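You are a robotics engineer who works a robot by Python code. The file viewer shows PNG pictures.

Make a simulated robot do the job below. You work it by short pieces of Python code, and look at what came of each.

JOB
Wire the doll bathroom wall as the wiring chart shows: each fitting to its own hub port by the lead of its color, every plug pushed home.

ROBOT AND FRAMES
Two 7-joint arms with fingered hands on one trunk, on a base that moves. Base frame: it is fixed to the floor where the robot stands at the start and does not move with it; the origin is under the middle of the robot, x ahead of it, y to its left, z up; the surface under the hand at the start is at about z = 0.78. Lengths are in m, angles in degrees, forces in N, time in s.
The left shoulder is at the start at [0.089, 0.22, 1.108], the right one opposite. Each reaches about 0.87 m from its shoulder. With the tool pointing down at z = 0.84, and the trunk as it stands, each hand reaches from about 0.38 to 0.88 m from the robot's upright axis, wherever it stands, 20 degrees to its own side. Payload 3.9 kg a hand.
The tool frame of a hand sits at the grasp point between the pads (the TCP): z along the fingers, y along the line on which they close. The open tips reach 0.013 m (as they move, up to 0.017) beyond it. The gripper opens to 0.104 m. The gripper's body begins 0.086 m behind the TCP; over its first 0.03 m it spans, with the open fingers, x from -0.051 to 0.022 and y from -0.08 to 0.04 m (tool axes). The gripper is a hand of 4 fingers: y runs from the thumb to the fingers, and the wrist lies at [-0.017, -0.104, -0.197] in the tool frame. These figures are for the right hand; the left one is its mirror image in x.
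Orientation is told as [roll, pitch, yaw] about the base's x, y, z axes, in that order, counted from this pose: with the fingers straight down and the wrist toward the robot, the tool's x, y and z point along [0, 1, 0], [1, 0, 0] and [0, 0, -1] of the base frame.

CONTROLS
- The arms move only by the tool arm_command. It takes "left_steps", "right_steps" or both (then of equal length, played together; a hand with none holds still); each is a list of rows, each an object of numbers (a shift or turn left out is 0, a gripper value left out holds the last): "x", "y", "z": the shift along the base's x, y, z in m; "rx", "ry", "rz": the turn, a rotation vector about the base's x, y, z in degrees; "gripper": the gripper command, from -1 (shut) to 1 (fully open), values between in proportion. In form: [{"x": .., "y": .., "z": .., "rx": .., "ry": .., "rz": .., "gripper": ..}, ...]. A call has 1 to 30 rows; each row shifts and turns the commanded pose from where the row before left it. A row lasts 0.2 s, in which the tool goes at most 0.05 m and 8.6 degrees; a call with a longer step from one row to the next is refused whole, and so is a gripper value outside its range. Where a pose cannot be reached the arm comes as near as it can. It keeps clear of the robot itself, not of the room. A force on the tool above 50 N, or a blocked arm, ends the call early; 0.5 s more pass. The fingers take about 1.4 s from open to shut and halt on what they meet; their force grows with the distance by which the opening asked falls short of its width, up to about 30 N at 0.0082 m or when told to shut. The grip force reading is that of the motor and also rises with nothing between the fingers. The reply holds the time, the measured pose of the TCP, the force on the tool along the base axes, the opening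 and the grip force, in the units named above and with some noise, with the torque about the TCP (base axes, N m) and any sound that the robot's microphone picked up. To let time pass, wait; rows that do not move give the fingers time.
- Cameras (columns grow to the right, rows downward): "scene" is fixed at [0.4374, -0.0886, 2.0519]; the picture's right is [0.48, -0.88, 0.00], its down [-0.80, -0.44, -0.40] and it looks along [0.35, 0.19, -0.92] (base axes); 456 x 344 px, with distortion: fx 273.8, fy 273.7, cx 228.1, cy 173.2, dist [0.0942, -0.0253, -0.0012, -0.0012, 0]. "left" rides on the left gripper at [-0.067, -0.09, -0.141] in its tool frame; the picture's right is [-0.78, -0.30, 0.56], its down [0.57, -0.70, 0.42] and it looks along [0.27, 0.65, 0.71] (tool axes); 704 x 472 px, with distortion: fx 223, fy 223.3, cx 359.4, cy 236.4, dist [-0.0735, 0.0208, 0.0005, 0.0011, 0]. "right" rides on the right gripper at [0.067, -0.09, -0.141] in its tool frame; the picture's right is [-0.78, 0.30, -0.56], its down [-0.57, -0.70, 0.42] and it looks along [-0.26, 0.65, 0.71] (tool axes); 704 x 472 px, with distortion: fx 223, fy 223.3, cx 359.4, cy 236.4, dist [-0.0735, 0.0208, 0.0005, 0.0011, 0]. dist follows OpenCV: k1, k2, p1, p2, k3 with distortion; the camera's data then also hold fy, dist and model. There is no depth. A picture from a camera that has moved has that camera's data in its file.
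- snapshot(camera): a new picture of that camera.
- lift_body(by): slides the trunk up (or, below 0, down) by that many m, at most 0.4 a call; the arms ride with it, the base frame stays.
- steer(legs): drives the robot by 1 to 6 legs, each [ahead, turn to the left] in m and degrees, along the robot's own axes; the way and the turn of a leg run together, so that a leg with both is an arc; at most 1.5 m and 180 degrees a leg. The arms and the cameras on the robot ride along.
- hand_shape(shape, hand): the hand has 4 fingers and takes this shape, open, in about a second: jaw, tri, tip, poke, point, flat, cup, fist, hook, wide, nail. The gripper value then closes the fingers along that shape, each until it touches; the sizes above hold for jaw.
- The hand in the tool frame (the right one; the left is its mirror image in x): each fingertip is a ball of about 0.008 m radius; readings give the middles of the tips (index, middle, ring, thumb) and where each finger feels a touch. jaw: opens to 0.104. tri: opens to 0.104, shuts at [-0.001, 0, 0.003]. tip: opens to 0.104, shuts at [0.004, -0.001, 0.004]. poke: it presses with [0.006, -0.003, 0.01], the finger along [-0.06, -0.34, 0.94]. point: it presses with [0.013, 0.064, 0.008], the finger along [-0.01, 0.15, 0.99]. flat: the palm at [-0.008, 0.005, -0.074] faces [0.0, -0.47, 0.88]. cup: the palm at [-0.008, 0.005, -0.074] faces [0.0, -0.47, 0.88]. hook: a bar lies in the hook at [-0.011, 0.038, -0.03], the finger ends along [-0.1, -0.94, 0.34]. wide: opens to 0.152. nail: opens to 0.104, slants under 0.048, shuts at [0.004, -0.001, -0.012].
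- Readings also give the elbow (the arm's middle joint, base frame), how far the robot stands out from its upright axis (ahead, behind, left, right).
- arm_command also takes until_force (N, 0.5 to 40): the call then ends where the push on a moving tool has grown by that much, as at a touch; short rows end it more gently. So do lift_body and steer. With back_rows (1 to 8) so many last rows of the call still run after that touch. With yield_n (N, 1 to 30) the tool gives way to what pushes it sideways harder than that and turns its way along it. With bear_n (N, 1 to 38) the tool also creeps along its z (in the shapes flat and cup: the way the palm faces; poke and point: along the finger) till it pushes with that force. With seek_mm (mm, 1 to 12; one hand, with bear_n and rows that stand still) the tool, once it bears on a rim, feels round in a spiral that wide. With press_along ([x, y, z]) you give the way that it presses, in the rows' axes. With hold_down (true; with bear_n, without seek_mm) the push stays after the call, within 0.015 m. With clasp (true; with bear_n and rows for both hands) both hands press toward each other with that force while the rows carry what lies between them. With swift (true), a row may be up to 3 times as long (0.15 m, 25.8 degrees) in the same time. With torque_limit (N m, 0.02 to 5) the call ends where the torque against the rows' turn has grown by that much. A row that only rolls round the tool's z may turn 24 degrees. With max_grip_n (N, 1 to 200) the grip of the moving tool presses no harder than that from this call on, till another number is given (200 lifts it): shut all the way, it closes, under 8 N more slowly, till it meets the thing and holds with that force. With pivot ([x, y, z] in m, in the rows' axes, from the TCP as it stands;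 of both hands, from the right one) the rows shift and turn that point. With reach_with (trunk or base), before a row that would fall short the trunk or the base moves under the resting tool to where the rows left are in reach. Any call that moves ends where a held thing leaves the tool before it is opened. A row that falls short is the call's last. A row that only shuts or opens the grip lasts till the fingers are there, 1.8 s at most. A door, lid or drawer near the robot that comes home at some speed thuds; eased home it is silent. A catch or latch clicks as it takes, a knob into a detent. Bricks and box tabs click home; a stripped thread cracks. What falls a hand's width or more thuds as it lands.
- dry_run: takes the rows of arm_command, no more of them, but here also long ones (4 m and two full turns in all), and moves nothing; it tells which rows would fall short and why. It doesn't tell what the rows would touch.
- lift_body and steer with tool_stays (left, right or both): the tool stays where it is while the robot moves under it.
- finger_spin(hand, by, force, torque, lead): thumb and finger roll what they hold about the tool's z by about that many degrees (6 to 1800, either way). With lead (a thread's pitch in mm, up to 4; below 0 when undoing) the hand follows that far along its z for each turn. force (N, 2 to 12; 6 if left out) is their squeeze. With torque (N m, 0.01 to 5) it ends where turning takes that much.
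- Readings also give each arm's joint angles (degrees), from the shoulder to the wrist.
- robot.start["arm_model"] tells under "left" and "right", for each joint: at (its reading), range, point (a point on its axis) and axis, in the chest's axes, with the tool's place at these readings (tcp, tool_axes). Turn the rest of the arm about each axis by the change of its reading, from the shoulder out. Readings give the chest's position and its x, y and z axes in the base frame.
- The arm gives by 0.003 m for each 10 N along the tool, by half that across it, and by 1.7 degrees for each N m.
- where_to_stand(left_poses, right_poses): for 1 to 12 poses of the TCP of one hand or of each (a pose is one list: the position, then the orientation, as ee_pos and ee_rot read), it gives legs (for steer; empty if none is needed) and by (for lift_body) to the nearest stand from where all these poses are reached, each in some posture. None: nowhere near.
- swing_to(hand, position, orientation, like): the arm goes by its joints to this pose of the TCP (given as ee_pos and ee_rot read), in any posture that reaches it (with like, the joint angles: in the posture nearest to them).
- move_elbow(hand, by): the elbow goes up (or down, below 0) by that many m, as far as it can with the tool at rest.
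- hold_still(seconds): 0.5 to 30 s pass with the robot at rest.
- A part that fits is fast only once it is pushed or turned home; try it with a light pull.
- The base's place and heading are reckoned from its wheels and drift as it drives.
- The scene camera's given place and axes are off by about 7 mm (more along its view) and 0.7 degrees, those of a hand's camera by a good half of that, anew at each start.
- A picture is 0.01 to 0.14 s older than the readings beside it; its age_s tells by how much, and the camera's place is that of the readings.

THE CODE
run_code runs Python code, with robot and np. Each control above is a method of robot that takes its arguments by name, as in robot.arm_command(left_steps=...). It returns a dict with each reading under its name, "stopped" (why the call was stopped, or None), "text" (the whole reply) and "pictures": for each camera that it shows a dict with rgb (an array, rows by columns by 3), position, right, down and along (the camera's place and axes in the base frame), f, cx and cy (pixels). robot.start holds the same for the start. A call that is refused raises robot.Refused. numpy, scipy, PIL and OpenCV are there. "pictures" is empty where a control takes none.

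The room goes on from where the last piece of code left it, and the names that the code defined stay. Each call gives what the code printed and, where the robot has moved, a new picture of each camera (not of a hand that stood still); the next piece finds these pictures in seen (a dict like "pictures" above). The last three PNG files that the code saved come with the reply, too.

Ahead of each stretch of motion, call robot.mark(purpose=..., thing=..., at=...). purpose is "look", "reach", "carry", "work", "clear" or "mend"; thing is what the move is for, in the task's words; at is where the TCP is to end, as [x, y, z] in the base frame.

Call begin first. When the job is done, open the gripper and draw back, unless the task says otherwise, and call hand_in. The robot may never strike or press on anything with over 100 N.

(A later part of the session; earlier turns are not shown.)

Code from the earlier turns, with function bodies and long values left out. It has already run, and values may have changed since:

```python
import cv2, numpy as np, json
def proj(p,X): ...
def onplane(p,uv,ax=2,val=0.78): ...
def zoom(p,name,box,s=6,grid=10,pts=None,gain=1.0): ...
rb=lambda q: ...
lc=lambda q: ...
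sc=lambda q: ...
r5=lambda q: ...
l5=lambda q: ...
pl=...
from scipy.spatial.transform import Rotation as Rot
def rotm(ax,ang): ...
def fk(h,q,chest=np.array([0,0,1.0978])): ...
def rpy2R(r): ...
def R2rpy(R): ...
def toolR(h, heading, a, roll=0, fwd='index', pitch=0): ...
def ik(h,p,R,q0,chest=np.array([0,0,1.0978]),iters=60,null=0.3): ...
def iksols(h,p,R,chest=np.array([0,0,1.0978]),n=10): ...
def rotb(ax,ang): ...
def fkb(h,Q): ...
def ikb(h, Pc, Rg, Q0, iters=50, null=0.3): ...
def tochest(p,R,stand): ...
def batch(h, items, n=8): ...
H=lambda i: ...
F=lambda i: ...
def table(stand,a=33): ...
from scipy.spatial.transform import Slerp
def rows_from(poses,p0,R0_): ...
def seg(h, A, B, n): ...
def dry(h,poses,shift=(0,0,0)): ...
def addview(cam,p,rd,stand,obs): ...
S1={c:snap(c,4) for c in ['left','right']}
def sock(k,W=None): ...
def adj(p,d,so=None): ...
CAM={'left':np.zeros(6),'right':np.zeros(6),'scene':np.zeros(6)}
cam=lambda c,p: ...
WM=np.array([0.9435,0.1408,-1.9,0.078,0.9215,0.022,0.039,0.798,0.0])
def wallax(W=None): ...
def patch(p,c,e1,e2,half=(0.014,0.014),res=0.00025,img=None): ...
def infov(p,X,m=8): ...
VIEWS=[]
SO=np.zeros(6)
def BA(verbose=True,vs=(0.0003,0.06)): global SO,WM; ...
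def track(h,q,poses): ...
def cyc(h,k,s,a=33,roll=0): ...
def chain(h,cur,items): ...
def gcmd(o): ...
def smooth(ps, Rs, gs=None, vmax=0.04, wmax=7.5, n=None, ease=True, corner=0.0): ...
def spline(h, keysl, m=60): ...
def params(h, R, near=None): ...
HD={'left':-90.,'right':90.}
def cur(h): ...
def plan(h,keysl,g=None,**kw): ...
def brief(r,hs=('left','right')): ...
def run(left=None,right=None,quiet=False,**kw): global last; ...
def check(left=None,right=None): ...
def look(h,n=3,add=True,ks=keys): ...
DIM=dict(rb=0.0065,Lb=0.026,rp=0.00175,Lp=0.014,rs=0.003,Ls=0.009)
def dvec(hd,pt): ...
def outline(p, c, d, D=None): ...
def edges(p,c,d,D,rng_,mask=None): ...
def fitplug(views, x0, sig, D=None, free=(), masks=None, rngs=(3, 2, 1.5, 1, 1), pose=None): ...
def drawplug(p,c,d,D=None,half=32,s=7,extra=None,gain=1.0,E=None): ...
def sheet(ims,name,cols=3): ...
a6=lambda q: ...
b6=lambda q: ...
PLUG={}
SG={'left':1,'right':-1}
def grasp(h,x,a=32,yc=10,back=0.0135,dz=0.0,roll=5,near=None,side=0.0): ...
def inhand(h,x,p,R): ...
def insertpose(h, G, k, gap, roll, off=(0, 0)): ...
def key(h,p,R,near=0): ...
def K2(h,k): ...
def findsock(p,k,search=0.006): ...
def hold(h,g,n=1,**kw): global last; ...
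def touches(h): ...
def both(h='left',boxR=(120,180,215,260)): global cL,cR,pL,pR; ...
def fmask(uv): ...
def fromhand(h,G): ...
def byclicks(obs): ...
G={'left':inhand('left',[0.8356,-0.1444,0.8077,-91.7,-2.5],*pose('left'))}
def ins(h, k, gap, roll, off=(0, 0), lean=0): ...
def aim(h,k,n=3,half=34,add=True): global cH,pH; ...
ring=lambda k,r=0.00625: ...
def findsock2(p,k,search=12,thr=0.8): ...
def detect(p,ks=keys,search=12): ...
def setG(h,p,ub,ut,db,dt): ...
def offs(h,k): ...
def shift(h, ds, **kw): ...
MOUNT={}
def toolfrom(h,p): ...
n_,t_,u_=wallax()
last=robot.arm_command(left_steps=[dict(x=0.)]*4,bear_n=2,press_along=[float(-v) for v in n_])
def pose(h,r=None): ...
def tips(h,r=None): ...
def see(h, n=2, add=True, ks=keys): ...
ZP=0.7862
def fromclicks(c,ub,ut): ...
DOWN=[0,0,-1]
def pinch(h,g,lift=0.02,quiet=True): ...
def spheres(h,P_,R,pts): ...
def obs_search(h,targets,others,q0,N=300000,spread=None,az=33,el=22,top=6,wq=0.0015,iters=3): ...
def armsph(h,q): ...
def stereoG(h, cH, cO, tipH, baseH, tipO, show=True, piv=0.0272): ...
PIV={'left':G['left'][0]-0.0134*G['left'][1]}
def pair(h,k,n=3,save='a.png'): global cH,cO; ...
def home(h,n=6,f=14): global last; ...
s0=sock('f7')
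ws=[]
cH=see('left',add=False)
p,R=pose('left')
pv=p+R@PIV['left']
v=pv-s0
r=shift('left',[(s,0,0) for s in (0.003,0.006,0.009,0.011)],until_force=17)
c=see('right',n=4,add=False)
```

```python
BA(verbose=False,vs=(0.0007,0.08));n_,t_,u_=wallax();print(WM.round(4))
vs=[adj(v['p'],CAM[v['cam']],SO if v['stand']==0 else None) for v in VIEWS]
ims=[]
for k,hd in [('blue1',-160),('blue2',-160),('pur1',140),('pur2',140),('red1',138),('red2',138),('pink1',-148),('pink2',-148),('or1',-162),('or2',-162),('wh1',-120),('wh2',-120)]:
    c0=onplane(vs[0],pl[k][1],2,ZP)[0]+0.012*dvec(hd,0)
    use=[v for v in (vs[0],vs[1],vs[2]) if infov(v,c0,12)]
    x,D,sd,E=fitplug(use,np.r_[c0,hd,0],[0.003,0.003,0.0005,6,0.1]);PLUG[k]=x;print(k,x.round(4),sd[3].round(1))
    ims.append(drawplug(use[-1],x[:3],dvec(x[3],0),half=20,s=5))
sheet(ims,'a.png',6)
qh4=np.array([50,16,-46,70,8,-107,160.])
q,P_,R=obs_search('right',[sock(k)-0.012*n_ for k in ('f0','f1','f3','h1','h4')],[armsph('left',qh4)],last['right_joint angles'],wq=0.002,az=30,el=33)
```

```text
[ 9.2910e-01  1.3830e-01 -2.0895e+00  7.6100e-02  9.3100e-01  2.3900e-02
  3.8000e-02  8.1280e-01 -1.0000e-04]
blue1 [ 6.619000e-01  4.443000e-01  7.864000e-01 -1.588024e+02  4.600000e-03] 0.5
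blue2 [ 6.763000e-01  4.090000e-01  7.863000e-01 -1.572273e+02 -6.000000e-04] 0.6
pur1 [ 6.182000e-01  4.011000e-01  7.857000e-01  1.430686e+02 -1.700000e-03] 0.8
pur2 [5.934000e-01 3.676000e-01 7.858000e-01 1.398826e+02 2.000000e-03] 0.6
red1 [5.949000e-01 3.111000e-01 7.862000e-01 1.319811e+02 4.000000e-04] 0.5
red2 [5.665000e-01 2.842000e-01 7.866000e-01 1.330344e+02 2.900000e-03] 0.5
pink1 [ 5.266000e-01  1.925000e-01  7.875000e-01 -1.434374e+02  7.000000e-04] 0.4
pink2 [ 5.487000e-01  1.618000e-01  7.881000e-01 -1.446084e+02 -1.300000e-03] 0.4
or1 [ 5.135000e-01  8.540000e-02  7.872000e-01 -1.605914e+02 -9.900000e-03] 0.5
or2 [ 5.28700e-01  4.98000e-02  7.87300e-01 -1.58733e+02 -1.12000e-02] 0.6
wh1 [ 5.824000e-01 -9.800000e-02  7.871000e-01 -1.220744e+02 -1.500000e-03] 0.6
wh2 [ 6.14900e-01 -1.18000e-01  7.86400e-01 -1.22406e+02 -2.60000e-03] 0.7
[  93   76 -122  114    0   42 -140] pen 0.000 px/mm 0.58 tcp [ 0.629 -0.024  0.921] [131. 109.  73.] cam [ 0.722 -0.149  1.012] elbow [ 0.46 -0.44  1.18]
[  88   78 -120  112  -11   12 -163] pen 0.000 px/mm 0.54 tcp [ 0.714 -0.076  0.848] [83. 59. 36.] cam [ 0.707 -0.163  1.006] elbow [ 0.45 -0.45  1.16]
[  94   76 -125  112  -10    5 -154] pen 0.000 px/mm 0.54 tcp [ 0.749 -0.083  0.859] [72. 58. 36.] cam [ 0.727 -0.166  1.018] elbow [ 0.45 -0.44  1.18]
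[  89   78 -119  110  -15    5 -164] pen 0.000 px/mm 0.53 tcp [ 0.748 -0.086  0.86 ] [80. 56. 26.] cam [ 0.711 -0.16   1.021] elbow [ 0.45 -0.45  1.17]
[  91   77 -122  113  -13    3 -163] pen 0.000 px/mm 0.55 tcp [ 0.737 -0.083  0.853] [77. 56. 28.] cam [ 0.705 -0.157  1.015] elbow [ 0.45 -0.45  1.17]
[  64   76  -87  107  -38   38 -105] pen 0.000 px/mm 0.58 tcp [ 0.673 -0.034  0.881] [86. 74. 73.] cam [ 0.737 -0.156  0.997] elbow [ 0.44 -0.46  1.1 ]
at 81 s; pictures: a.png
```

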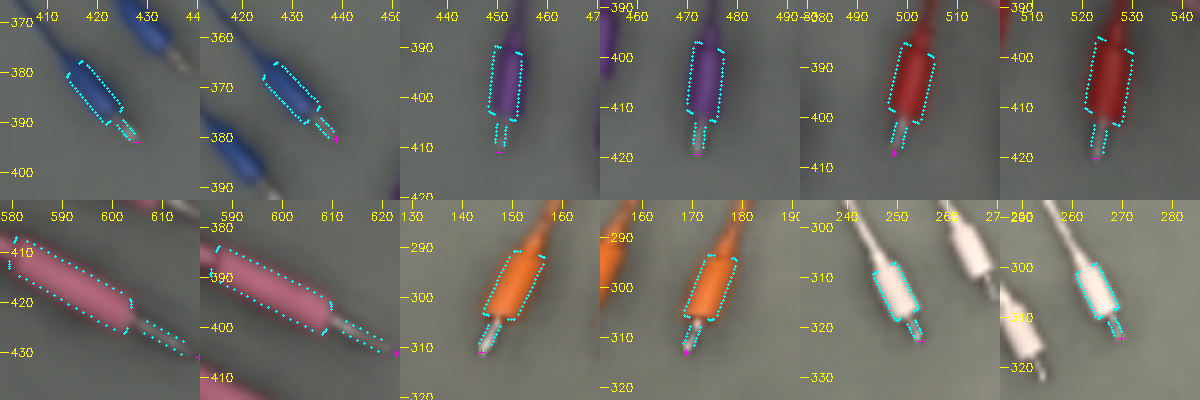

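```python
q,P_,R=obs_search('right',[sock(k)-0.012*n_ for k in ('f0','f1','f3','h1','h4')],[armsph('left',qh4)],last['right_joint angles'],wq=0.0015,az=16,el=27,iters=4)
def obsview(h,P_,R,ks):
    c=dict(cam(h,S1[h]));c['position']=P_+R@MOUNT[h][0];c['right'],c['down'],c['along']=(R@MOUNT[h][1]).T
    for k in ks:
        T=sock(k)-0.012*n_;uv=proj(c,[T,T+[0,0,0.001],T+0.001*n_]);v=T-c['position']
        print(k,uv[0].round(),'px/mm up %.2f along %.2f'%(np.linalg.norm(uv[1]-uv[0]),np.linalg.norm(uv[2]-uv[0])),'az %d el %d'%(np.degrees(np.arctan2(v[0],abs(v[1]))),np.degrees(np.arctan2(-v[2],abs(v[1])))))
obsview('right',P_,R,['f0','f1','f2','f3','f5','h1','h4'])
```

```text
[  64   60  -84   77  -26   73 -133] pen 0.000 px/mm 0.66 tcp [ 0.696 -0.057  0.891] [143. 106.  70.] cam [ 0.814 -0.158  0.984] elbow [ 0.49 -0.41  1.06]
[  63   60  -82   75  -29   74 -136] pen 0.000 px/mm 0.65 tcp [ 0.7   -0.074  0.885] [134.  95.  68.] cam [ 0.813 -0.169  0.989] elbow [ 0.49 -0.42  1.06]
[  65   60  -86   79  -25   66 -126] pen 0.000 px/mm 0.64 tcp [ 0.708 -0.045  0.884] [134. 104.  73.] cam [ 0.817 -0.153  0.979] elbow [ 0.49 -0.42  1.07]
[  70   62  -95   81  -12   75 -129] pen 0.000 px/mm 0.63 tcp [ 0.687 -0.052  0.924] [175. 143.  71.] cam [ 0.817 -0.161  0.985] elbow [ 0.49 -0.42  1.09]
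[  68   60  -90   72  -22   77 -136] pen 0.000 px/mm 0.64 tcp [ 0.708 -0.082  0.892] [143. 106.  71.] cam [ 0.828 -0.18   0.986] elbow [ 0.5  -0.41  1.07]
[  64   60  -84   74  -27   73 -134] pen 0.000 px/mm 0.64 tcp [ 0.709 -0.069  0.887] [134.  97.  69.] cam [ 0.821 -0.167  0.989] elbow [ 0.49 -0.41  1.06]
f0 [73. 96.] px/mm up 0.98 along 1.00 az 10 el 5
f1 [72. 86.] px/mm up 1.15 along 1.19 az 12 el 5
f2 [70. 71.] px/mm up 1.39 along 1.48 az 13 el 6
f3 [68. 50.] px/mm up 1.76 along 1.94 az 15 el 8
f5 [ 48. -53.] px/mm up 4.19 along 5.24 az 24 el 13
h1 [192.  89.] px/mm up 0.66 along 0.79 az 10 el 20
h4 [220.  70.] px/mm up 0.77 along 1.00 az 13 el 27
at 81 s; pictures: none, as the robot has not moved
```

```python
OBS_R=(P_.copy(),R.copy())
def release(h,o=0.022):
    global last
    n_,t_,u_=wallax();f=np.array(last[h+'_ft_force']);d=np.clip(f@n_*0.0004,-0.007,0)*n_
    last=robot.arm_command(**{h+'_steps':[dict(x=float(d[0]),y=float(d[1])),dict(gripper=gcmd(o))]});brief(last,[h])
def plan2(h,poses,g=None,**kw):
    p,R=pose(h);ps=[p]+[np.array(w[0]) for w in poses];Rs=[R]+[w[1] for w in poses]
    for it in range(2):
        if len(ps)<3:break
        np_,nR=[ps[0]],[Rs[0]]
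        for i in range(len(ps)-1):
            sl=Slerp([0,1],Rot.from_matrix([Rs[i],Rs[i+1]]))
            for f,ok in ((0.25,i>0),(0.75,i<len(ps)-2)):
                if ok:np_.append((1-f)*ps[i]+f*ps[i+1]);nR.append(sl(f).as_matrix())
        ps,Rs=np_+[ps[-1]],nR+[Rs[-1]]
    return [(p,R,g) for p,R,_ in smooth(ps,Rs,**kw)]
def delay(h,ws,n): return [pose(h)+(None,)]*n+ws
def hover(h,x,twin=True,near=None,dz=0.025):
    return grasp(h,x,a=29.5,yc=5 if twin else 11,back=0.0155,dz=0.002+dz,roll=3,side=(-SG[h]*0.011 if twin else 0),near=near)
def away(h,keysl,g,vmax=0.045,wmax=8):
    k=cur(h);R=pose(h)[1]
    ws=plan(h,[(k[0]-0.045*R[:,2]-0.008*wallax()[0],)+k[1:]]+keysl,vmax=vmax,wmax=wmax)
    return [(p,R,None if i<3 else gcmd(g)) for i,(p,R,_) in enumerate(ws)]
robot.mark(purpose='clear',thing='black lead plug in shower lamp socket',at=[0.87,-0.08,0.96])
release('left')
hv=hover('left',PLUG['blue1'],near=-150);print(hv)
L=away('left',[([0.76,0.10,0.94],-25,30,-15),([0.68,0.38,0.88],-125,30,-3),hv],0.04)
Rr=delay('right',plan2('right',[OBS_R],vmax=0.035,wmax=7),7)
print(len(L),len(Rr),check(L,Rr))
g=hover('left',PLUG['blue1'],near=-150,dz=0);print(check(L+[K2('left',g)]))
```

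```text
t 82.2 stopped None
["left joints allow a turn about the tool's z of: [260.0, -10.0]"]
left {'ee_pos': [0.9099, -0.0918, 0.9198], 'ee_rot': [-28.1, 32.1, 102.3], 'ft_force': [-0.5, -0.5, 1.0], 'wrist_torque': [0.04, 0.01, 0.01], 'opening': 0.0228, 'grip_force': 0.0, 'fingertips': [[-0.0094, 0.0187, -0.0115], [0.011, -0.004, -0.0462], [0.0299, -0.0062, -0.0539], [-0.0013, -0.0205, -0.0126]], 'touch': [None, [0.0112, 0.0021, -0.0222], None, None], 'joint angles': [80.0, -1.2, -48.9, 47.2, 36.7, -97.6, 171.3], 'elbow': [0.5536, 0.1176, 1.0525]}
chest [0.1947, -0.0006, 1.0957] [0.1966, -0.0004, 0.0]
(array([0.6712205 , 0.45759666, 0.80215566]), np.float64(-153.80235534482296), 29.5, -3)
24 18 every row is in reach
every row is in reach
at 82 s; pictures: scene, left
```

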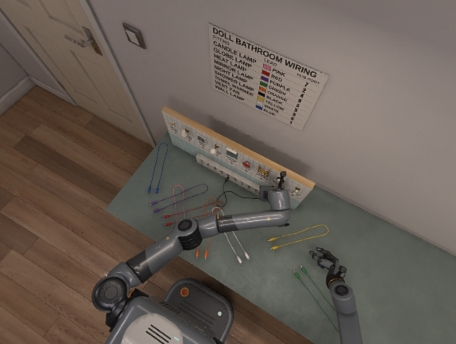

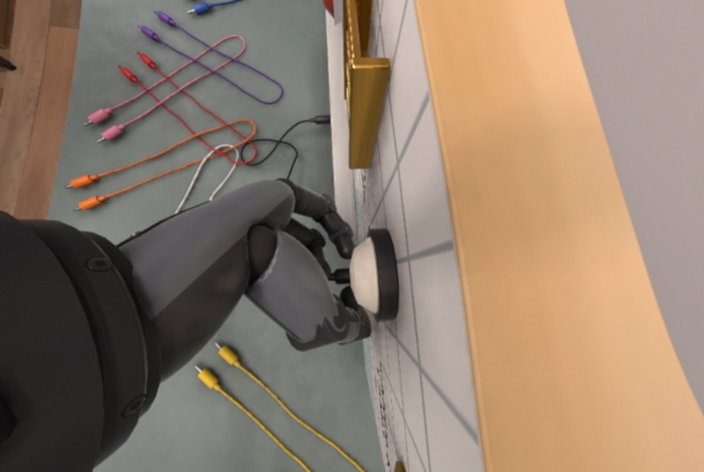

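```python
HS=np.array([[0.008,0.02,-0.012,0.009],[0.012,0.04,-0.018,0.009],[0.012,0.05,-0.041,0.011],[0.012,0.03,-0.078,0.013],[0,-0.022,-0.013,0.009],[0,-0.043,-0.018,0.012],[0,-0.055,-0.05,0.015],[0.008,-0.02,-0.085,0.016],[-0.032,0.026,-0.035,0.01],[-0.015,-0.01,-0.10,0.037],[-0.017,-0.05,-0.13,0.042],[-0.017,-0.104,-0.197,0.06],[0.072,-0.102,-0.154,0.018]])
def hs(h,p,R): return p+(HS[:,:3]*[-SG[h],1,1])@R.T
PROT=[0.022,0.043,0.01,0.042,0.012,0.02,0.014,0.019,0.036]
def clear(h,ws,ow=None,skip=0):
    n,t,u=wallax();out=[]
    for i,w in enumerate(ws[skip:],skip):
        C=hs(h,w[0],w[1]);r_=HS[:,3];v=C-sock('f4');L_=np.c_[v@n,v@t,C[:,2]]
        def box(lo,hi): return (np.linalg.norm(np.maximum(np.maximum(np.array(lo)-L_,L_-np.array(hi)),0),axis=1)-r_).min()
        wall=min(box([0,-0.355,0.78],[0.015,0.355,1.072]),box([-0.024,-0.187,0.78],[0,0.187,0.852]))
        lamp=min(box([-PROT[j],(4-j)*0.076-0.018,1.0],[0,(4-j)*0.076+0.018,1.05]) for j in range(9))
        o=ow[min(i,len(ow)-1)] if ow else pose('right' if h=='left' else 'left');C2=hs('right' if h=='left' else 'left',o[0],o[1])
        out.append((wall,lamp,(C[:,2]-r_).min()-0.78,(np.linalg.norm(C[:,None]-C2[None],axis=2)-r_[:,None]-r_[None]).min()))
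    out=np.array(out);print(h,'clearance wall/lamps/table/other',out.min(0).round(3),'at rows',out.argmin(0)+skip)
clear('left',L,Rr,1);clear('right',Rr,L)
robot.mark(purpose='reach',thing='blue lead plug',at=[float(v) for v in hv[0]])
r=run(L,Rr)
def seeplug(h,k,n=2,x0=None,sig=(0.003,6),masks=None):
    global cH
    cH=see(h,n=n);x0=np.array(PLUG[k] if x0 is None else x0,float);x0[2]=ZP;x0[4]=0
    x,D,sd,E=fitplug([cH],x0,[sig[0],sig[0],0.0001,sig[1],0.1],rngs=(4,3,2,1.5,1,1),masks=masks);print(k,x.round(4),sd[[0,1,3]].round(4),'moved mm',((x-x0)[:2]*1e3).round(1));PLUG[k]=x
    sheet([drawplug(cH,x[:3],dvec(x[3],0),half=45,s=5,gain=1.3)],'a.png')
    return x
x=seeplug('left','blue1')
```

```text
left clearance wall/lamps/table/other [0.046 0.031 0.025 0.278] at rows [ 1  1 23  1]
right clearance wall/lamps/table/other [0.077 0.041 0.042 0.253] at rows [17 17  0  0]
t 87.5 stopped None
["left joints allow a turn about the tool's z of: [20.0, -220.0]", "right joints allow a turn about the tool's z of: [60.0, -30.0]"]
left {'ee_pos': [0.6709, 0.4575, 0.8006], 'ee_rot': [-29.5, 2.9, -64.0], 'ft_force': [-0.4, -0.5, -0.3], 'wrist_torque': [-0.02, 0.01, 0.04], 'opening': 0.0398, 'grip_force': 0.1, 'fingertips': [[-0.0099, 0.0268, -0.0114], [0.011, -0.004, -0.0462], [0.0299, -0.0062, -0.0539], [-0.0002, -0.0294, -0.0126]], 'joint angles': [29.3, 62.4, -12.1, 63.2, 104.8, -106.4, -54.6], 'elbow': [0.3999, 0.4619, 0.9935]}
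right {'ee_pos': [0.6951, -0.0577, 0.8912], 'ee_rot': [106.1, 69.8, 52.6], 'ft_force': [-0.1, -0.3, -0.2], 'wrist_torque': [0.02, -0.01, -0.02], 'opening': 0.0275, 'grip_force': 0.1, 'fingertips': [[0.0093, 0.0199, 0.0036], [-0.0104, -0.0026, -0.0459], [-0.0293, -0.0076, -0.0536], [0.0005, -0.0214, 0.0036]], 'joint angles': [77.2, 61.3, -104.7, 80.7, -11.2, 68.7, -141.0], 'elbow': [0.5044, -0.4095, 1.1082]}
chest [0.1942, -0.0003, 1.0922] [0.1965, -0.0004, 0.0]
left sockets {'f1': np.float64(0.1), 'f2': np.float64(0.1), 'f3': np.float64(0.0), 'f4': np.float64(0.2), 'f5': np.float64(0.0), 'f6': np.float64(0.1), 'h1': np.float64(0.1), 'h2': np.float64(0.0), 'h3': np.float64(0.1), 'h4': np.float64(0.0), 'h7': np.float64(0.0), 'h8': np.float64(0.0), 'h9': np.float64(0.1)} shift mm [-0.3  0.6  0.4]
blue1 [ 6.624000e-01  4.439000e-01  7.862000e-01 -1.576947e+02 -2.000000e-03] [1.000e-04 1.000e-04 6.207e-01] moved mm [ 0.5 -0.4]
at 87 s; pictures: scene, right, left, a.png
```

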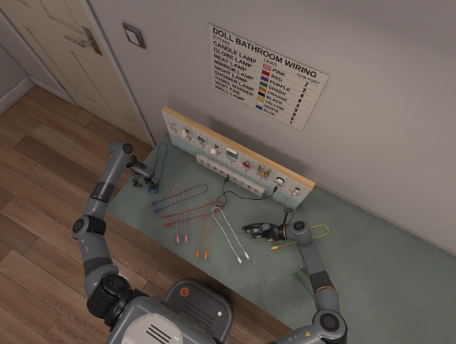

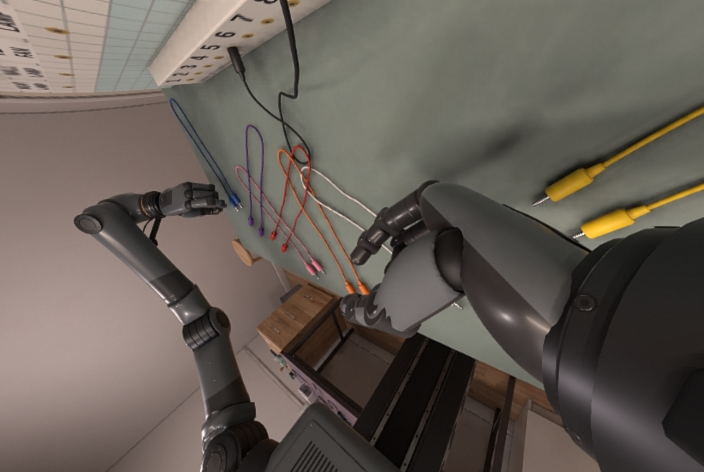

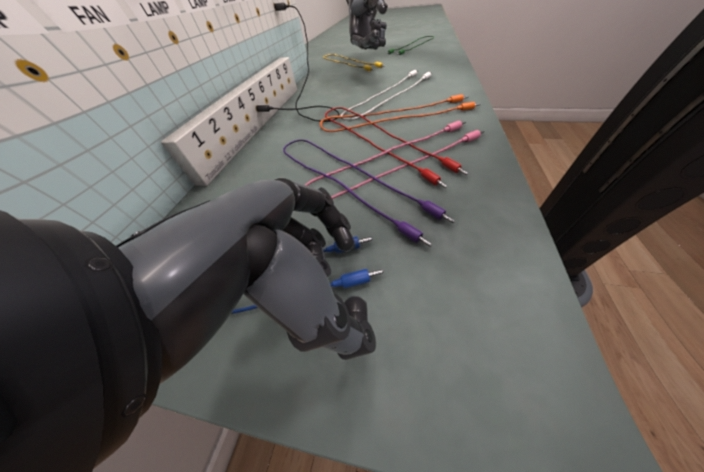

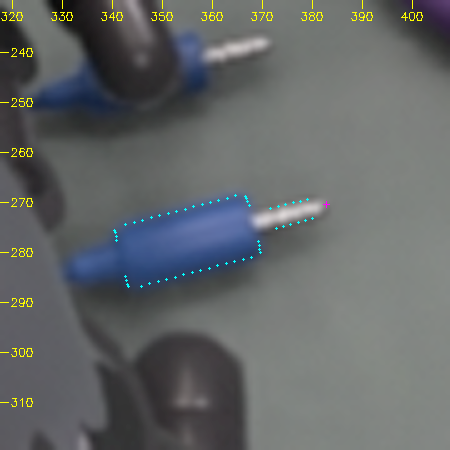

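```python
def pick(h,x,twin=True,o0=0.04,a=29.5,back=0.0155,rake=0.011,yc=None):
    yc=(5 if twin else 11) if yc is None else yc
    near=HD[h]
    g=lambda dz,yy=0:grasp(h,x,a=a,yc=yc+yy,back=back,dz=0.002+dz,roll=3,side=(-SG[h]*rake if twin else 0),near=near)
    if twin:
        L=plan(h,[g(0.0045)],vmax=0.007,ease=False)
        L+=[K2(h,g(z))+(gcmd(o),) for z,o in ((0.004,o0-0.007),(0.0035,o0-0.014),(0.003,0.019),(0.002,0.019),(0.0005,0.019))]
    else:
        L=plan(h,[g(0.004)],vmax=0.007,ease=False)+[K2(h,g(z))+(None,) for z in (0.002,0.0005)]
    r=run(**{h:L},until_force=3,quiet=True);print(r['stopped'],r[h+'_opening']);touches(h)
    return r
def shut(h):
    global last
    last=robot.arm_command(**{h+'_steps':[dict(x=0.)]*2},bear_n=3,press_along=DOWN);touches(h)
    r=hold(h,-1,1,max_grip_n=5,bear_n=3,press_along=DOWN);touches(h)
def inview(h,name='a.png'):
    global cH
    cH=see(h,add=False);box=(315,240,400,320) if h=='left' else (319,240,404,320)
    sheet([zoom(cH,None,box,7,gain=1.4)],name)
pick('left',x)
inview('left')
```

```text
stopped in row 5 (left hand): the force on the tool changed by as much as was asked; the commanded pose now lies on the row's line, as far along as the tool got 0.0258
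tips [[0.6789, 0.4368, 0.7945], [0.6677, 0.4781, 0.794]]
left sockets {'f2': np.float64(0.1), 'h1': np.float64(0.1), 'h2': np.float64(0.0), 'h3': np.float64(0.1), 'h4': np.float64(0.0), 'h7': np.float64(0.0), 'h8': np.float64(0.2), 'h9': np.float64(0.2)} shift mm [-0.   0.4 -0.5]
at 90 s; pictures: scene, left, a.png
```

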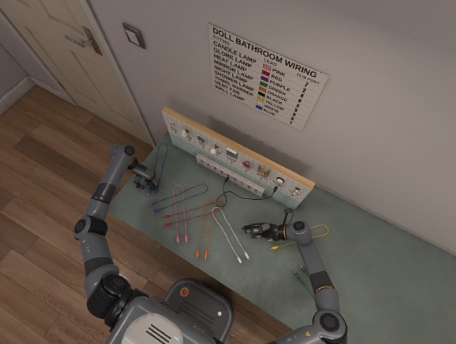

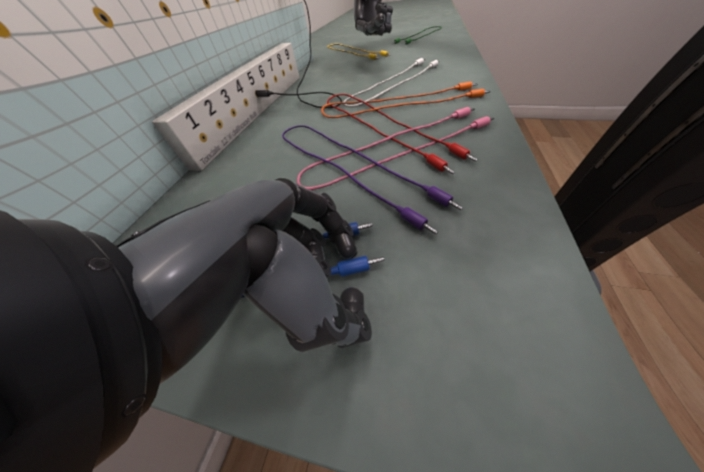

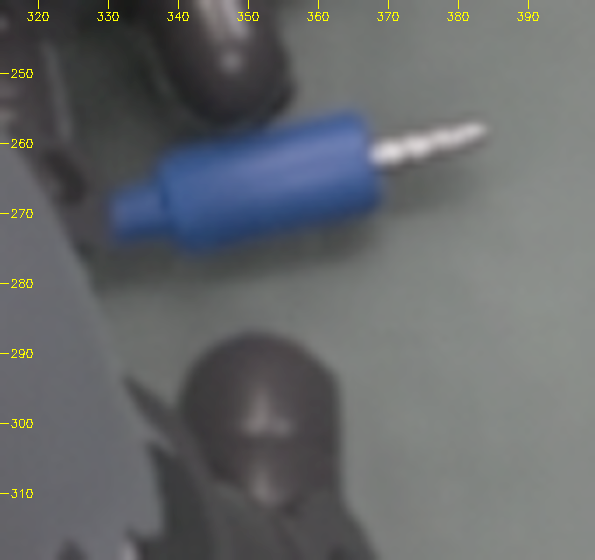

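```python
k=cur('left')
L=[K2('left',(k[0]+[0,0,z],)+k[1:])+(gcmd(0.018),) for z in (0,-0.001,-0.0025)]
r=run(L,quiet=True);print(r['left_ft_force']);touches('left')
last=robot.arm_command(left_steps=[dict(x=0.)]*2,bear_n=3,press_along=DOWN);touches('left')
inview('left')
```

```text
[0.4, 0.1, -0.3]
tips [[0.6778, 0.4412, 0.7941], [0.6689, 0.4752, 0.7921]]
tips [[0.6776, 0.4416, 0.7912], [0.6687, 0.4756, 0.7892]]
left sockets {'h1': np.float64(0.0), 'h2': np.float64(0.1), 'h3': np.float64(0.1), 'h4': np.float64(0.1), 'h7': np.float64(0.1), 'h8': np.float64(0.1), 'h9': np.float64(0.0)} shift mm [-1.2  0.4 -0.5]
at 92 s; pictures: scene, left, a.png
```

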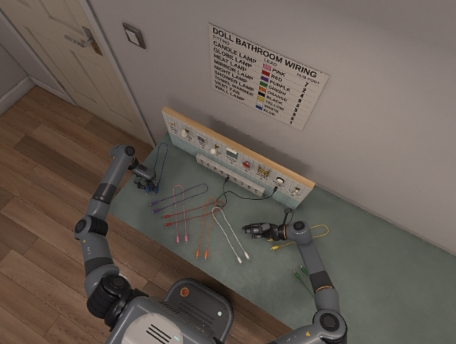

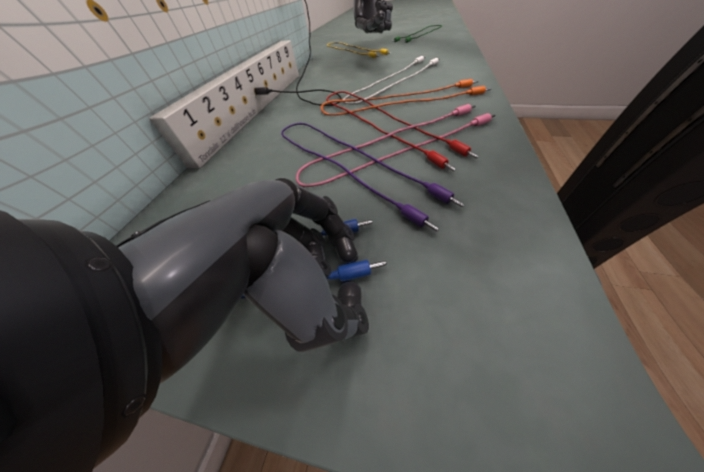

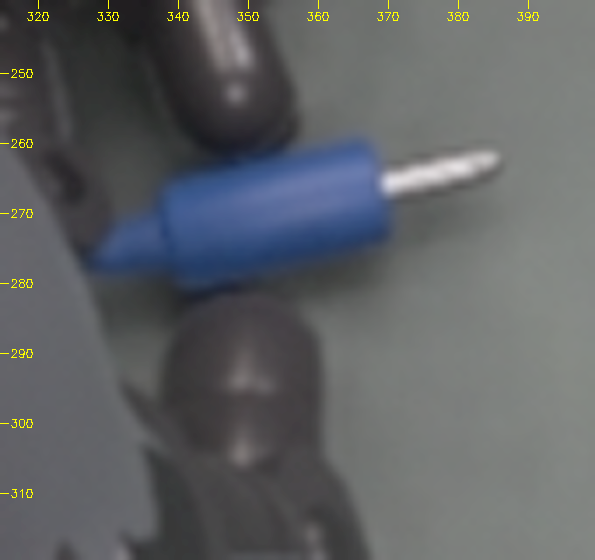

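```python
print(last['left_ft_force'],last.get('left_mean force'))
shut('left')
inview('left')
```

```text
[0.0, 0.1, -0.6] [0.09, -0.03, -0.1]
tips [[0.6763, 0.4412, 0.7897], [0.6666, 0.4752, 0.7898]]
touch 2 [0.7226 0.4552 0.7787]
touch 3 [0.6711 0.4692 0.7797]
t 94.0 stopped None
["left joints allow a turn about the tool's z of: [20.0, -210.0]"]
left {'ee_pos': [0.6702, 0.4565, 0.7754], 'ee_rot': [-29.4, 3.4, -62.7], 'ft_force': [0.2, 0.8, 3.1], 'wrist_torque': [-0.01, 0.03, 0.01], 'opening': 0.0081, 'grip_force': 5.0, 'fingertips': [[-0.0078, 0.009, -0.0122], [0.0101, -0.0037, -0.0504], [0.0302, -0.0076, -0.0597], [-0.0004, -0.0139, -0.0143]], 'touch': [[-0.0041, 0.0035, -0.0103], None, None, [0.0001, -0.0074, -0.01]], 'joint angles': [28.7, 60.6, -13.0, 61.3, 102.9, -104.2, -56.0], 'elbow': [0.4026, 0.4597, 0.9859]}
chest [0.1943, -0.0005, 1.0922] [0.1965, -0.0004, 0.0]
tips [[0.674, 0.4474, 0.7893], [0.6701, 0.4712, 0.7889]]
touch 0 [0.6734 0.4535 0.7862]
touch 3 [0.6715 0.4649 0.7845]
left sockets {'h1': np.float64(0.1), 'h2': np.float64(0.1), 'h3': np.float64(0.1), 'h4': np.float64(0.1), 'h7': np.float64(0.1), 'h8': np.float64(0.1), 'h9': np.float64(0.1)} shift mm [-0.1  0.9  0. ]
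at 94 s; pictures: scene, left, a.png
```

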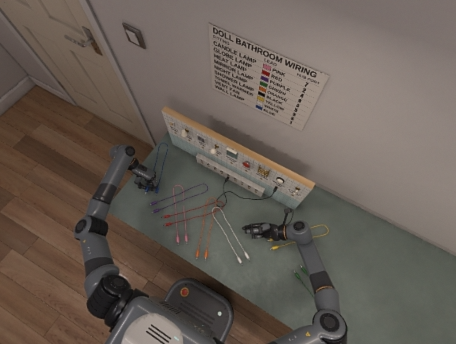

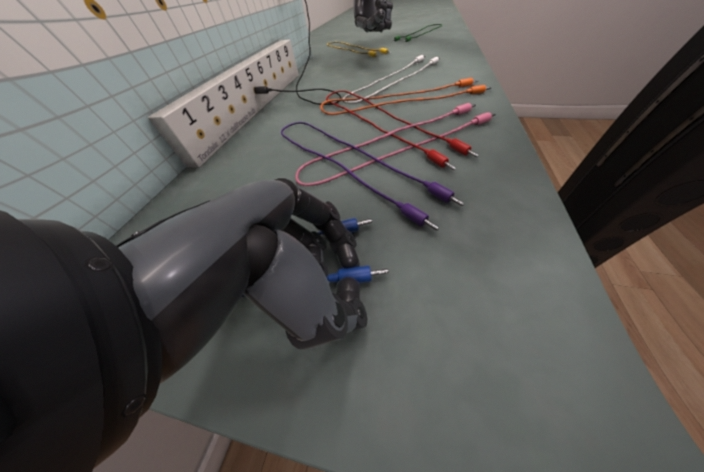

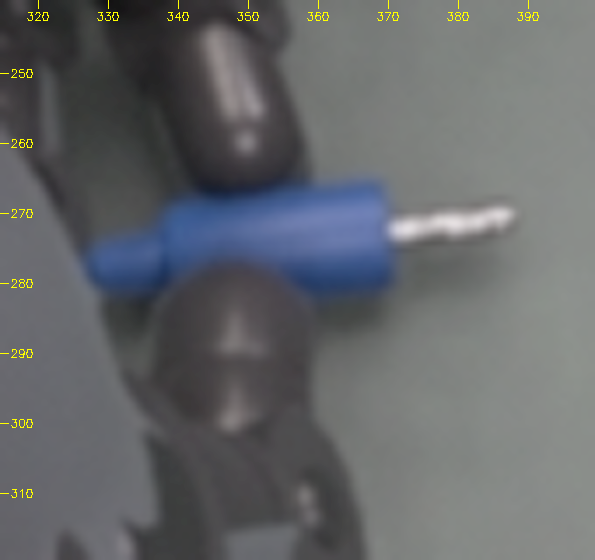

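```python
x=fromclicks(cH,(370.2,272.8),(388.3,270.1));G['left']=inhand('left',x,*pose('left'));print(x,G['left'])
ims=[]
for k,i in [('f1',1),('f1',4),('f3',4),('f8',4),('f0',4),('f5',1)]:
    c=sock(k)+[0,0,0.085]-0.02*n_
    im,A,B=patch(vs[i],c,n_,-u_,(0.05,0.045),0.00025);im=np.ascontiguousarray(np.clip(im,0,255).astype(np.uint8))
    for s in (-0.04,-0.03,-0.02,-0.01,0):
        for z in (0.06,0.07,0.08,0.09,0.1,0.11): cv2.drawMarker(im,(int(200+(s+0.02)/0.00025),int(180-(z-0.085)/0.00025)),(0,255,255) if (s==0 or z==0.08) else (255,255,0),cv2.MARKER_CROSS,5,1)
    cv2.putText(im,k,(5,15),0,0.5,(255,0,0),1);ims.append(im)
sheet(ims,'a.png',3)
```

```text
[   0.65745837    0.45509513    0.7862     -163.44052957    0.        ] (array([-0.01633455, -0.00472616, -0.00186741]), array([-0.8496719 , -0.18680748,  0.4931132 ]))
at 94 s; pictures: a.png
```

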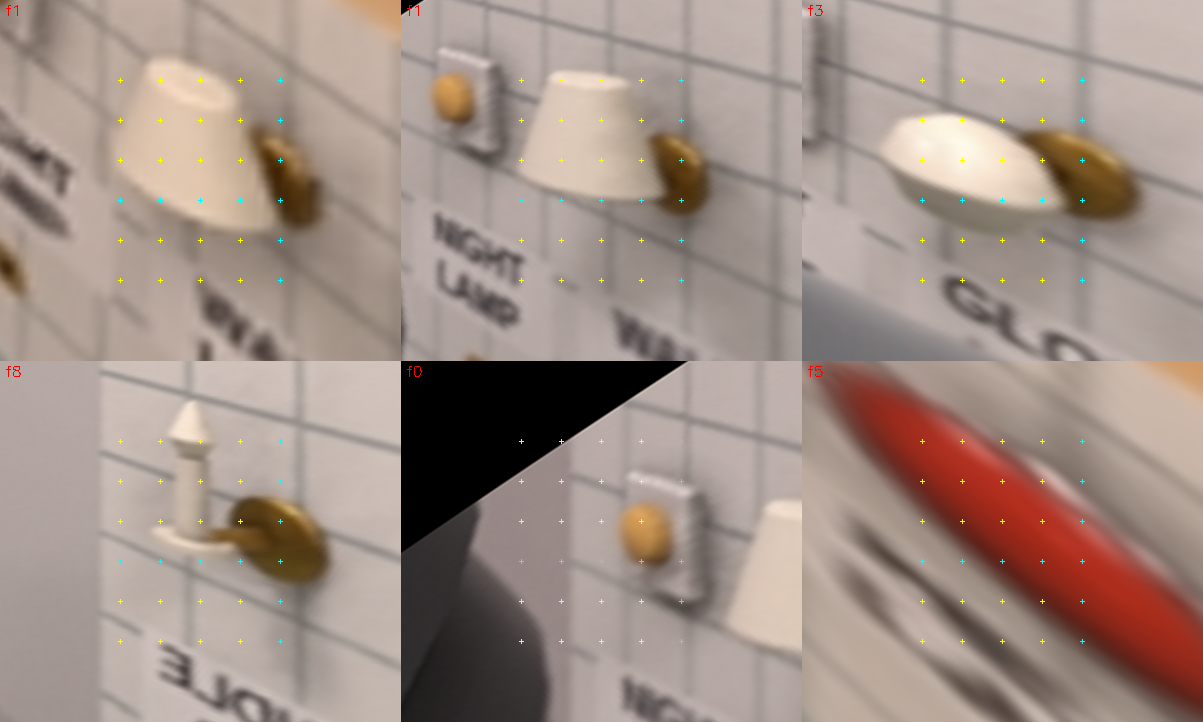

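```python
def carry(h,k,roll,via,lean=2,gap=0.024,off=(0,-0.002),go=True,mark='',wmax=7.5,vmax=0.035):
    p,R=ins(h,k,gap,roll,off=off,lean=lean);kp=key(h,p,R,via[-1][1] if via else 0);k0=cur(h)
    up=[(k0[0]+[0,0,z],toolR(h,*k0[1:]),None) for z in (0.008,0.017)]
    n_,t_,u_=wallax()
    ps,Rs=spline(h,[(k0[0]+[0,0,0.017],)+k0[1:],(k0[0]+[0,0,0.05],)+k0[1:]]+via+[(kp[0]-0.055*n_+[0,0,0.012],kp[1],kp[2],kp[3]),kp])
    L=up+smooth(ps,Rs,vmax=vmax,wmax=wmax);L=[(p,R,-1) for p,R,_ in L]
    ph,Rh=ins(h,k,-0.008,roll,lean=5)
    print(len(L),check(**{h:(L+[(ph,Rh,None)]) if len(L)<30 else L[::2]+[(ph,Rh,None)]}));clear(h,L,skip=3)
    return L
def docarry(h,L,thing):
    robot.mark(purpose='carry',thing=thing,at=[float(v) for v in L[-1][0]])
    if len(L)<=30: return run(**{h:L},max_grip_n=25)
    r=run(**{h:L[:len(L)-30]},max_grip_n=25,quiet=True)
    if r['stopped']: brief(r,[h]);return r
    return run(**{h:L[len(L)-30:]})
L=carry('left','f1',10,[([0.70,0.44,0.89],-110,30,-5),([0.77,0.39,0.92],-20,31,-8)])
```

```text
27 every row is in reach
left clearance wall/lamps/table/other [0.027 0.013 0.057 0.337] at rows [26 26  3 25]
at 94 s; pictures: scene
```

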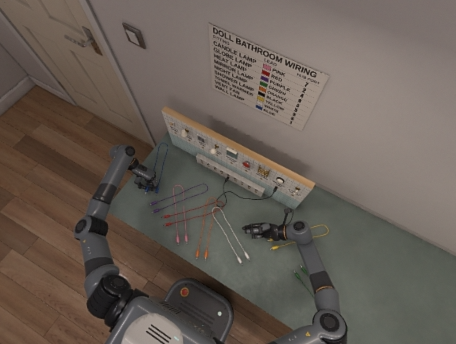

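```python
r=docarry('left',L,'blue lead plug to wall lamp socket')
def pair(h,k,n=3,save='a.png',ho=24,so=11):
    global cH,cO
    o='right' if h=='left' else 'left'
    cH=see(h,n=n);cO=see(o,n=n,add=False)
    x=fromhand(h,G[h]);d=dvec(x[3],x[4]);offs(h,k)
    tip=x[:3]+d*DIM['Lp'];print('predicted own base/tip',proj(cH,[x[:3],tip]).round(1).tolist(),'other tip',proj(cO,tip).round(1))
    sheet([drawplug(cH,x[:3],d,half=34,s=8,extra=[sock(k)],gain=1.5),drawplug(cO,x[:3],d,half=ho,s=so,extra=[sock(k)],gain=1.4)],save)
pair('left','f1')
```

```text
t 100.1 stopped None
["left joints allow a turn about the tool's z of: [360.0, -50.0]"]
left {'ee_pos': [0.8996, 0.3675, 0.9178], 'ee_rot': [-30.3, 10.1, 98.5], 'ft_force': [0.1, -0.4, -0.2], 'wrist_torque': [0.01, -0.01, 0.0], 'opening': 0.0053, 'grip_force': 11.6, 'fingertips': [[-0.0071, 0.0078, -0.012], [0.0108, -0.0024, -0.058], [0.0294, -0.0036, -0.0656], [-0.0007, -0.0121, -0.0149]], 'touch': [[-0.0059, 0.0026, -0.0082], None, None, [-0.0042, -0.0069, -0.008]], 'joint angles': [51.2, 54.0, -42.0, 87.9, 33.0, -99.0, 141.1], 'elbow': [0.4838, 0.4129, 1.0153]}
chest [0.1948, -0.0004, 1.0917] [0.1965, -0.0004, 0.0]
left sockets {'f1': np.float64(0.1), 'f2': np.float64(0.1)} shift mm [0.4 0.  1.1]
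right sockets {'f1': np.float64(0.1), 'f2': np.float64(0.2), 'f3': np.float64(0.2), 'h2': np.float64(0.1), 'h6': np.float64(0.1), 'h7': np.float64(0.2)} shift mm [-0.7 -0.2  1. ]
tip minus socket (in, left, up) mm [-9.5  0.  -2.9] heading-wall 0.0 pitch 2.1
predicted own base/tip [[370.2, 272.8], [388.2, 270.1]] other tip [[77.  83.2]]
at 100 s; pictures: scene, left, a.png
```

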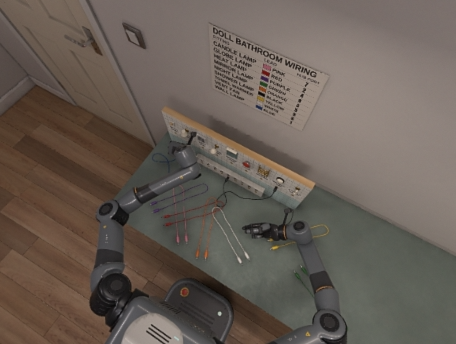

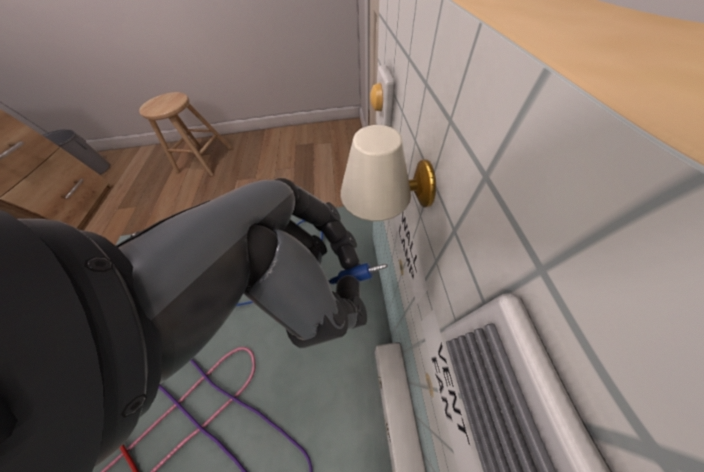

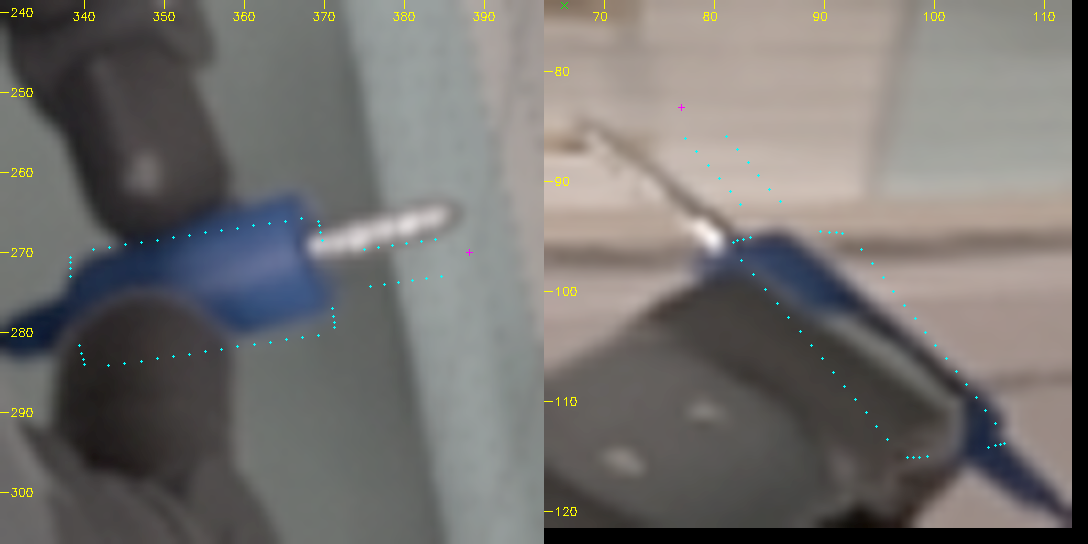

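```python
stereoG('left',cH,cO,(387.0,264.7),(368.3,269.7),(67.7,85.0));offs('left','f1')
```

```text
resid [array([-0.3,  0. ]), array([-0.2, -0.2])] pinch to tip 0.0301 a_eff 13.6 skew 13.2
tip minus socket (in, left, up) mm [-11.1   0.4   6.6] heading-wall -0.1 pitch 18.4
at 100 s; pictures: a.png
```

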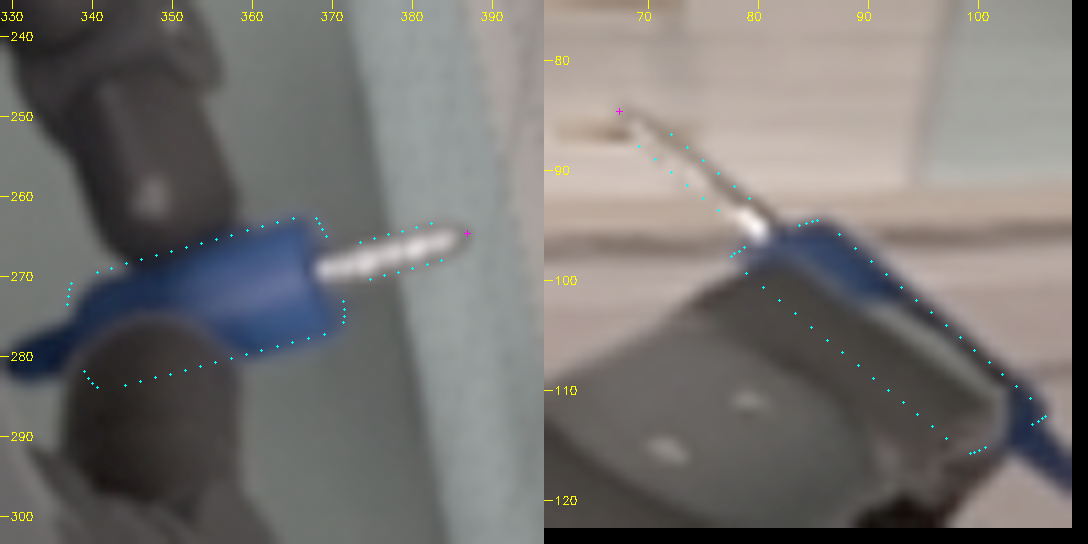

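```python
def mouth(h,k,depth=0.003,uf=3):
    o=offs(h,k);x=fromhand(h,G[h]);tp=np.tan(np.radians(x[4]))*0.6
    dd=[d for d in (-0.006,-0.003,-0.001,0.001,depth) if d>o[0]+0.0005]
    pts=[(d-o[0],-o[1],-o[2]+(d-0.001)*tp) for d in dd]
    if np.hypot(o[1],o[2])>0.004: pts=[tuple(np.array(pts[0])*[0.3,0.6,0.6])]+pts
    return shift(h,pts,until_force=uf)
robot.mark(purpose='work',thing='blue lead plug into wall lamp socket',at=[0.923,0.367,0.92])
r=mouth('left','f1')
pair('left','f1')
```

```text
tip minus socket (in, left, up) mm [-11.1   0.4   6.6] heading-wall -0.1 pitch 18.4
t 102.3 stopped stopped in row 6 (left hand): the force on the tool changed by as much as was asked; the commanded pose now lies on the row's line, as far along as the tool got
["left joints allow a turn about the tool's z of: [220.0, -70.0]", "stopped in row 6 (left hand): the force on the tool changed by as much as was asked; the commanded pose now lies on the row's line, as far along as the tool got"]
left {'ee_pos': [0.9133, 0.3664, 0.9106], 'ee_rot': [-30.4, 10.1, 98.4], 'ft_force': [-0.6, -0.5, 0.8], 'wrist_torque': [-0.01, -0.08, -0.01], 'opening': 0.0046, 'grip_force': 16.5, 'fingertips': [[-0.0071, 0.0078, -0.012], [0.0113, -0.0013, -0.0569], [0.0294, -0.0036, -0.0656], [-0.0007, -0.0121, -0.0149]], 'touch': [[-0.0051, 0.0031, -0.0073], None, None, [-0.0041, -0.0076, -0.0084]], 'joint angles': [52.8, 52.3, -44.0, 83.8, 32.8, -96.7, 140.9], 'elbow': [0.4932, 0.4018, 1.0175]}
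chest [0.1946, -0.0006, 1.0942] [0.1965, -0.0004, 0.0]
left sockets {'f2': np.float64(0.0)} shift mm [-0.1 -0.1  0.1]
right sockets {'h2': np.float64(0.4), 'h6': np.float64(0.0), 'h7': np.float64(0.2)} shift mm [-0.4  0.   0.5]
tip minus socket (in, left, up) mm [ 2.  -0.  -0.2] heading-wall -0.0 pitch 18.4
predicted own base/tip [[369.1, 269.5], [387.0, 264.7]] other tip [[65.  71.5]]
at 102 s; pictures: scene, left, a.png
```

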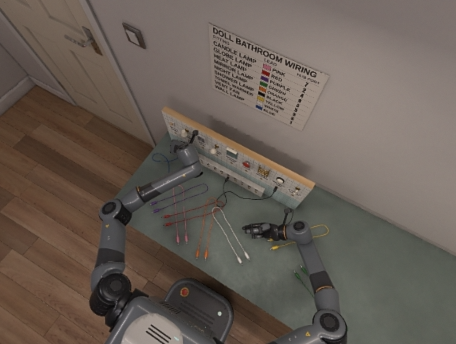

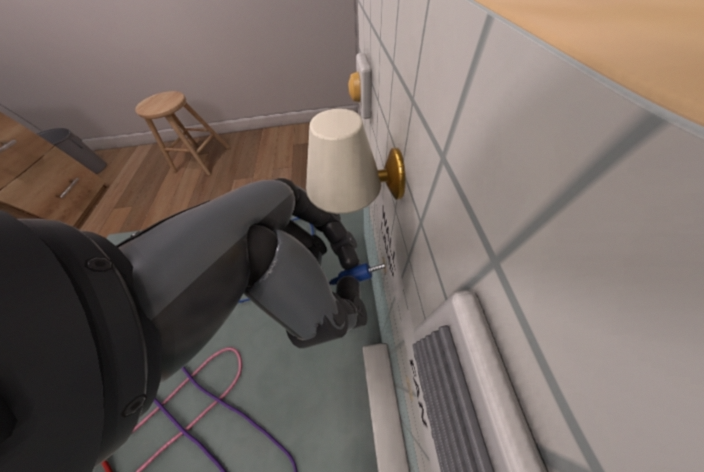

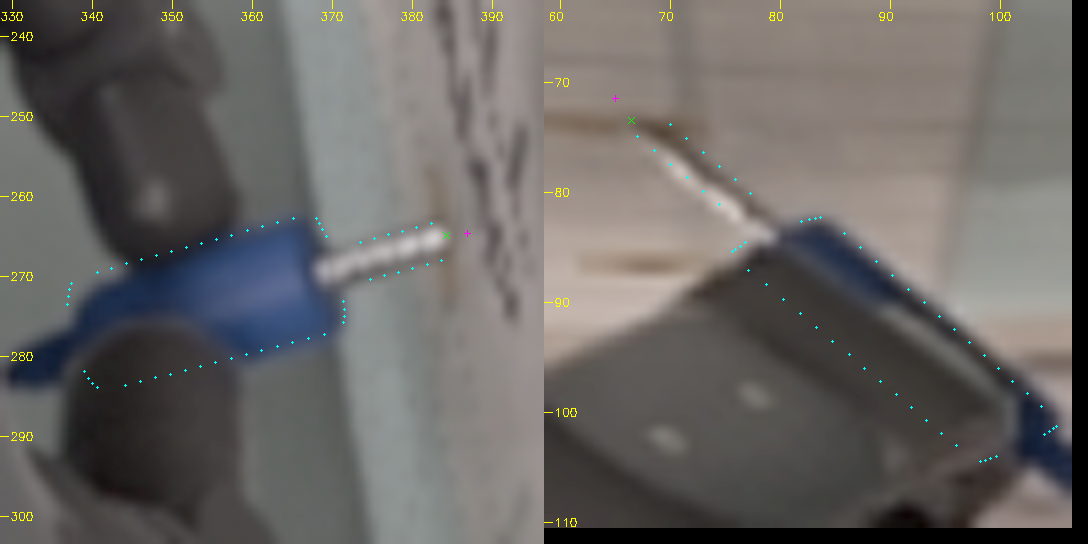

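```python
def level(h,k,lean=0,feed=0.004,uf=7,grip=8,m=None):
    n,t,u=wallax();p,R=pose(h);pv=p+R@PIV[h];v=pv-sock(k);L0=np.linalg.norm(v);e0=v/L0
    ang=np.degrees(np.arccos(-e0@n));m=m or int(np.clip(np.ceil(max(ang,lean)/3.5),2,7));ws=[]
    ax=R@np.array([0,1.,0]);ax-=n*(ax@n);ax*=np.sign(ax@t)/np.linalg.norm(ax)
    for f in np.linspace(0,1,m+1)[1:]:
        e=(1-f)*e0-f*n;e/=np.linalg.norm(e);Q=rotm(ax,-np.radians(lean*f))
        ws.append((sock(k)+e*(L0-feed*(0.15+0.85*f))-Q@R@PIV[h],Q@R,None))
    print('angle',round(ang,1),'rows',m)
    return run(**{h:ws},until_force=uf,max_grip_n=grip)
def seated(h,k,gaps=(0.007,0.0),ho=24,so=11):
    global cH,cO
    o='right' if h=='left' else 'left';n_,t_,u_=wallax()
    cH=see(h,n=2,add=False);cO=see(o,n=3,add=False);p,R=pose(h);v=p+R@PIV[h]-sock(k);print('pinch minus socket',np.round([v@n_*1e3,v@t_*1e3,v@u_*1e3],1))
    sheet([drawplug(cH,sock(k)-gaps[0]*n_,n_,half=34,s=8,extra=[sock(k)],gain=1.5),drawplug(cO,sock(k)-gaps[0]*n_,n_,half=ho,s=so,extra=[sock(k)],gain=1.4)],'a.png')
r=level('left','f1',lean=3);touches('left')
seated('left','f1',(0.008,))
```

```text
angle 20.9 rows 6
t 104.0 stopped None
["left joints allow a turn about the tool's z of: [230.0, -70.0]"]
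left {'ee_pos': [0.9157, 0.3664, 0.92], 'ee_rot': [-33.1, 10.9, 98.4], 'ft_force': [-3.2, 0.2, -1.8], 'wrist_torque': [0.0, -0.03, -0.02], 'opening': 0.0058, 'grip_force': 8.1, 'fingertips': [[-0.0071, 0.0078, -0.012], [0.0113, -0.0013, -0.0569], [0.0294, -0.0036, -0.0656], [-0.0007, -0.0121, -0.0149]], 'touch': [[-0.0039, 0.0039, -0.0069], None, None, [-0.0029, -0.0069, -0.0085]], 'joint angles': [52.2, 52.9, -42.9, 85.3, 31.6, -95.9, 142.6], 'elbow': [0.4897, 0.4095, 1.0209]}
chest [0.1947, -0.0005, 1.0942] [0.1965, -0.0004, 0.0]
tips [[0.9136, 0.3765, 0.9322], [0.9096, 0.3559, 0.9349]]
touch 0 [0.9144 0.3716 0.927 ]
touch 3 [0.9143 0.361  0.9299]
left sockets {'f1': np.float64(0.2), 'f2': np.float64(0.1)} shift mm [ 0.9 -0.4  1.2]
right sockets {'f2': np.float64(0.2), 'h1': np.float64(0.2), 'h2': np.float64(0.1), 'h3': np.float64(0.2), 'h6': np.float64(0.1), 'h7': np.float64(0.2)} shift mm [-0.8 -0.4  1.3]
pinch minus socket [-24.3  -0.7  -0.8]
at 104 s; pictures: scene, left, a.png
```

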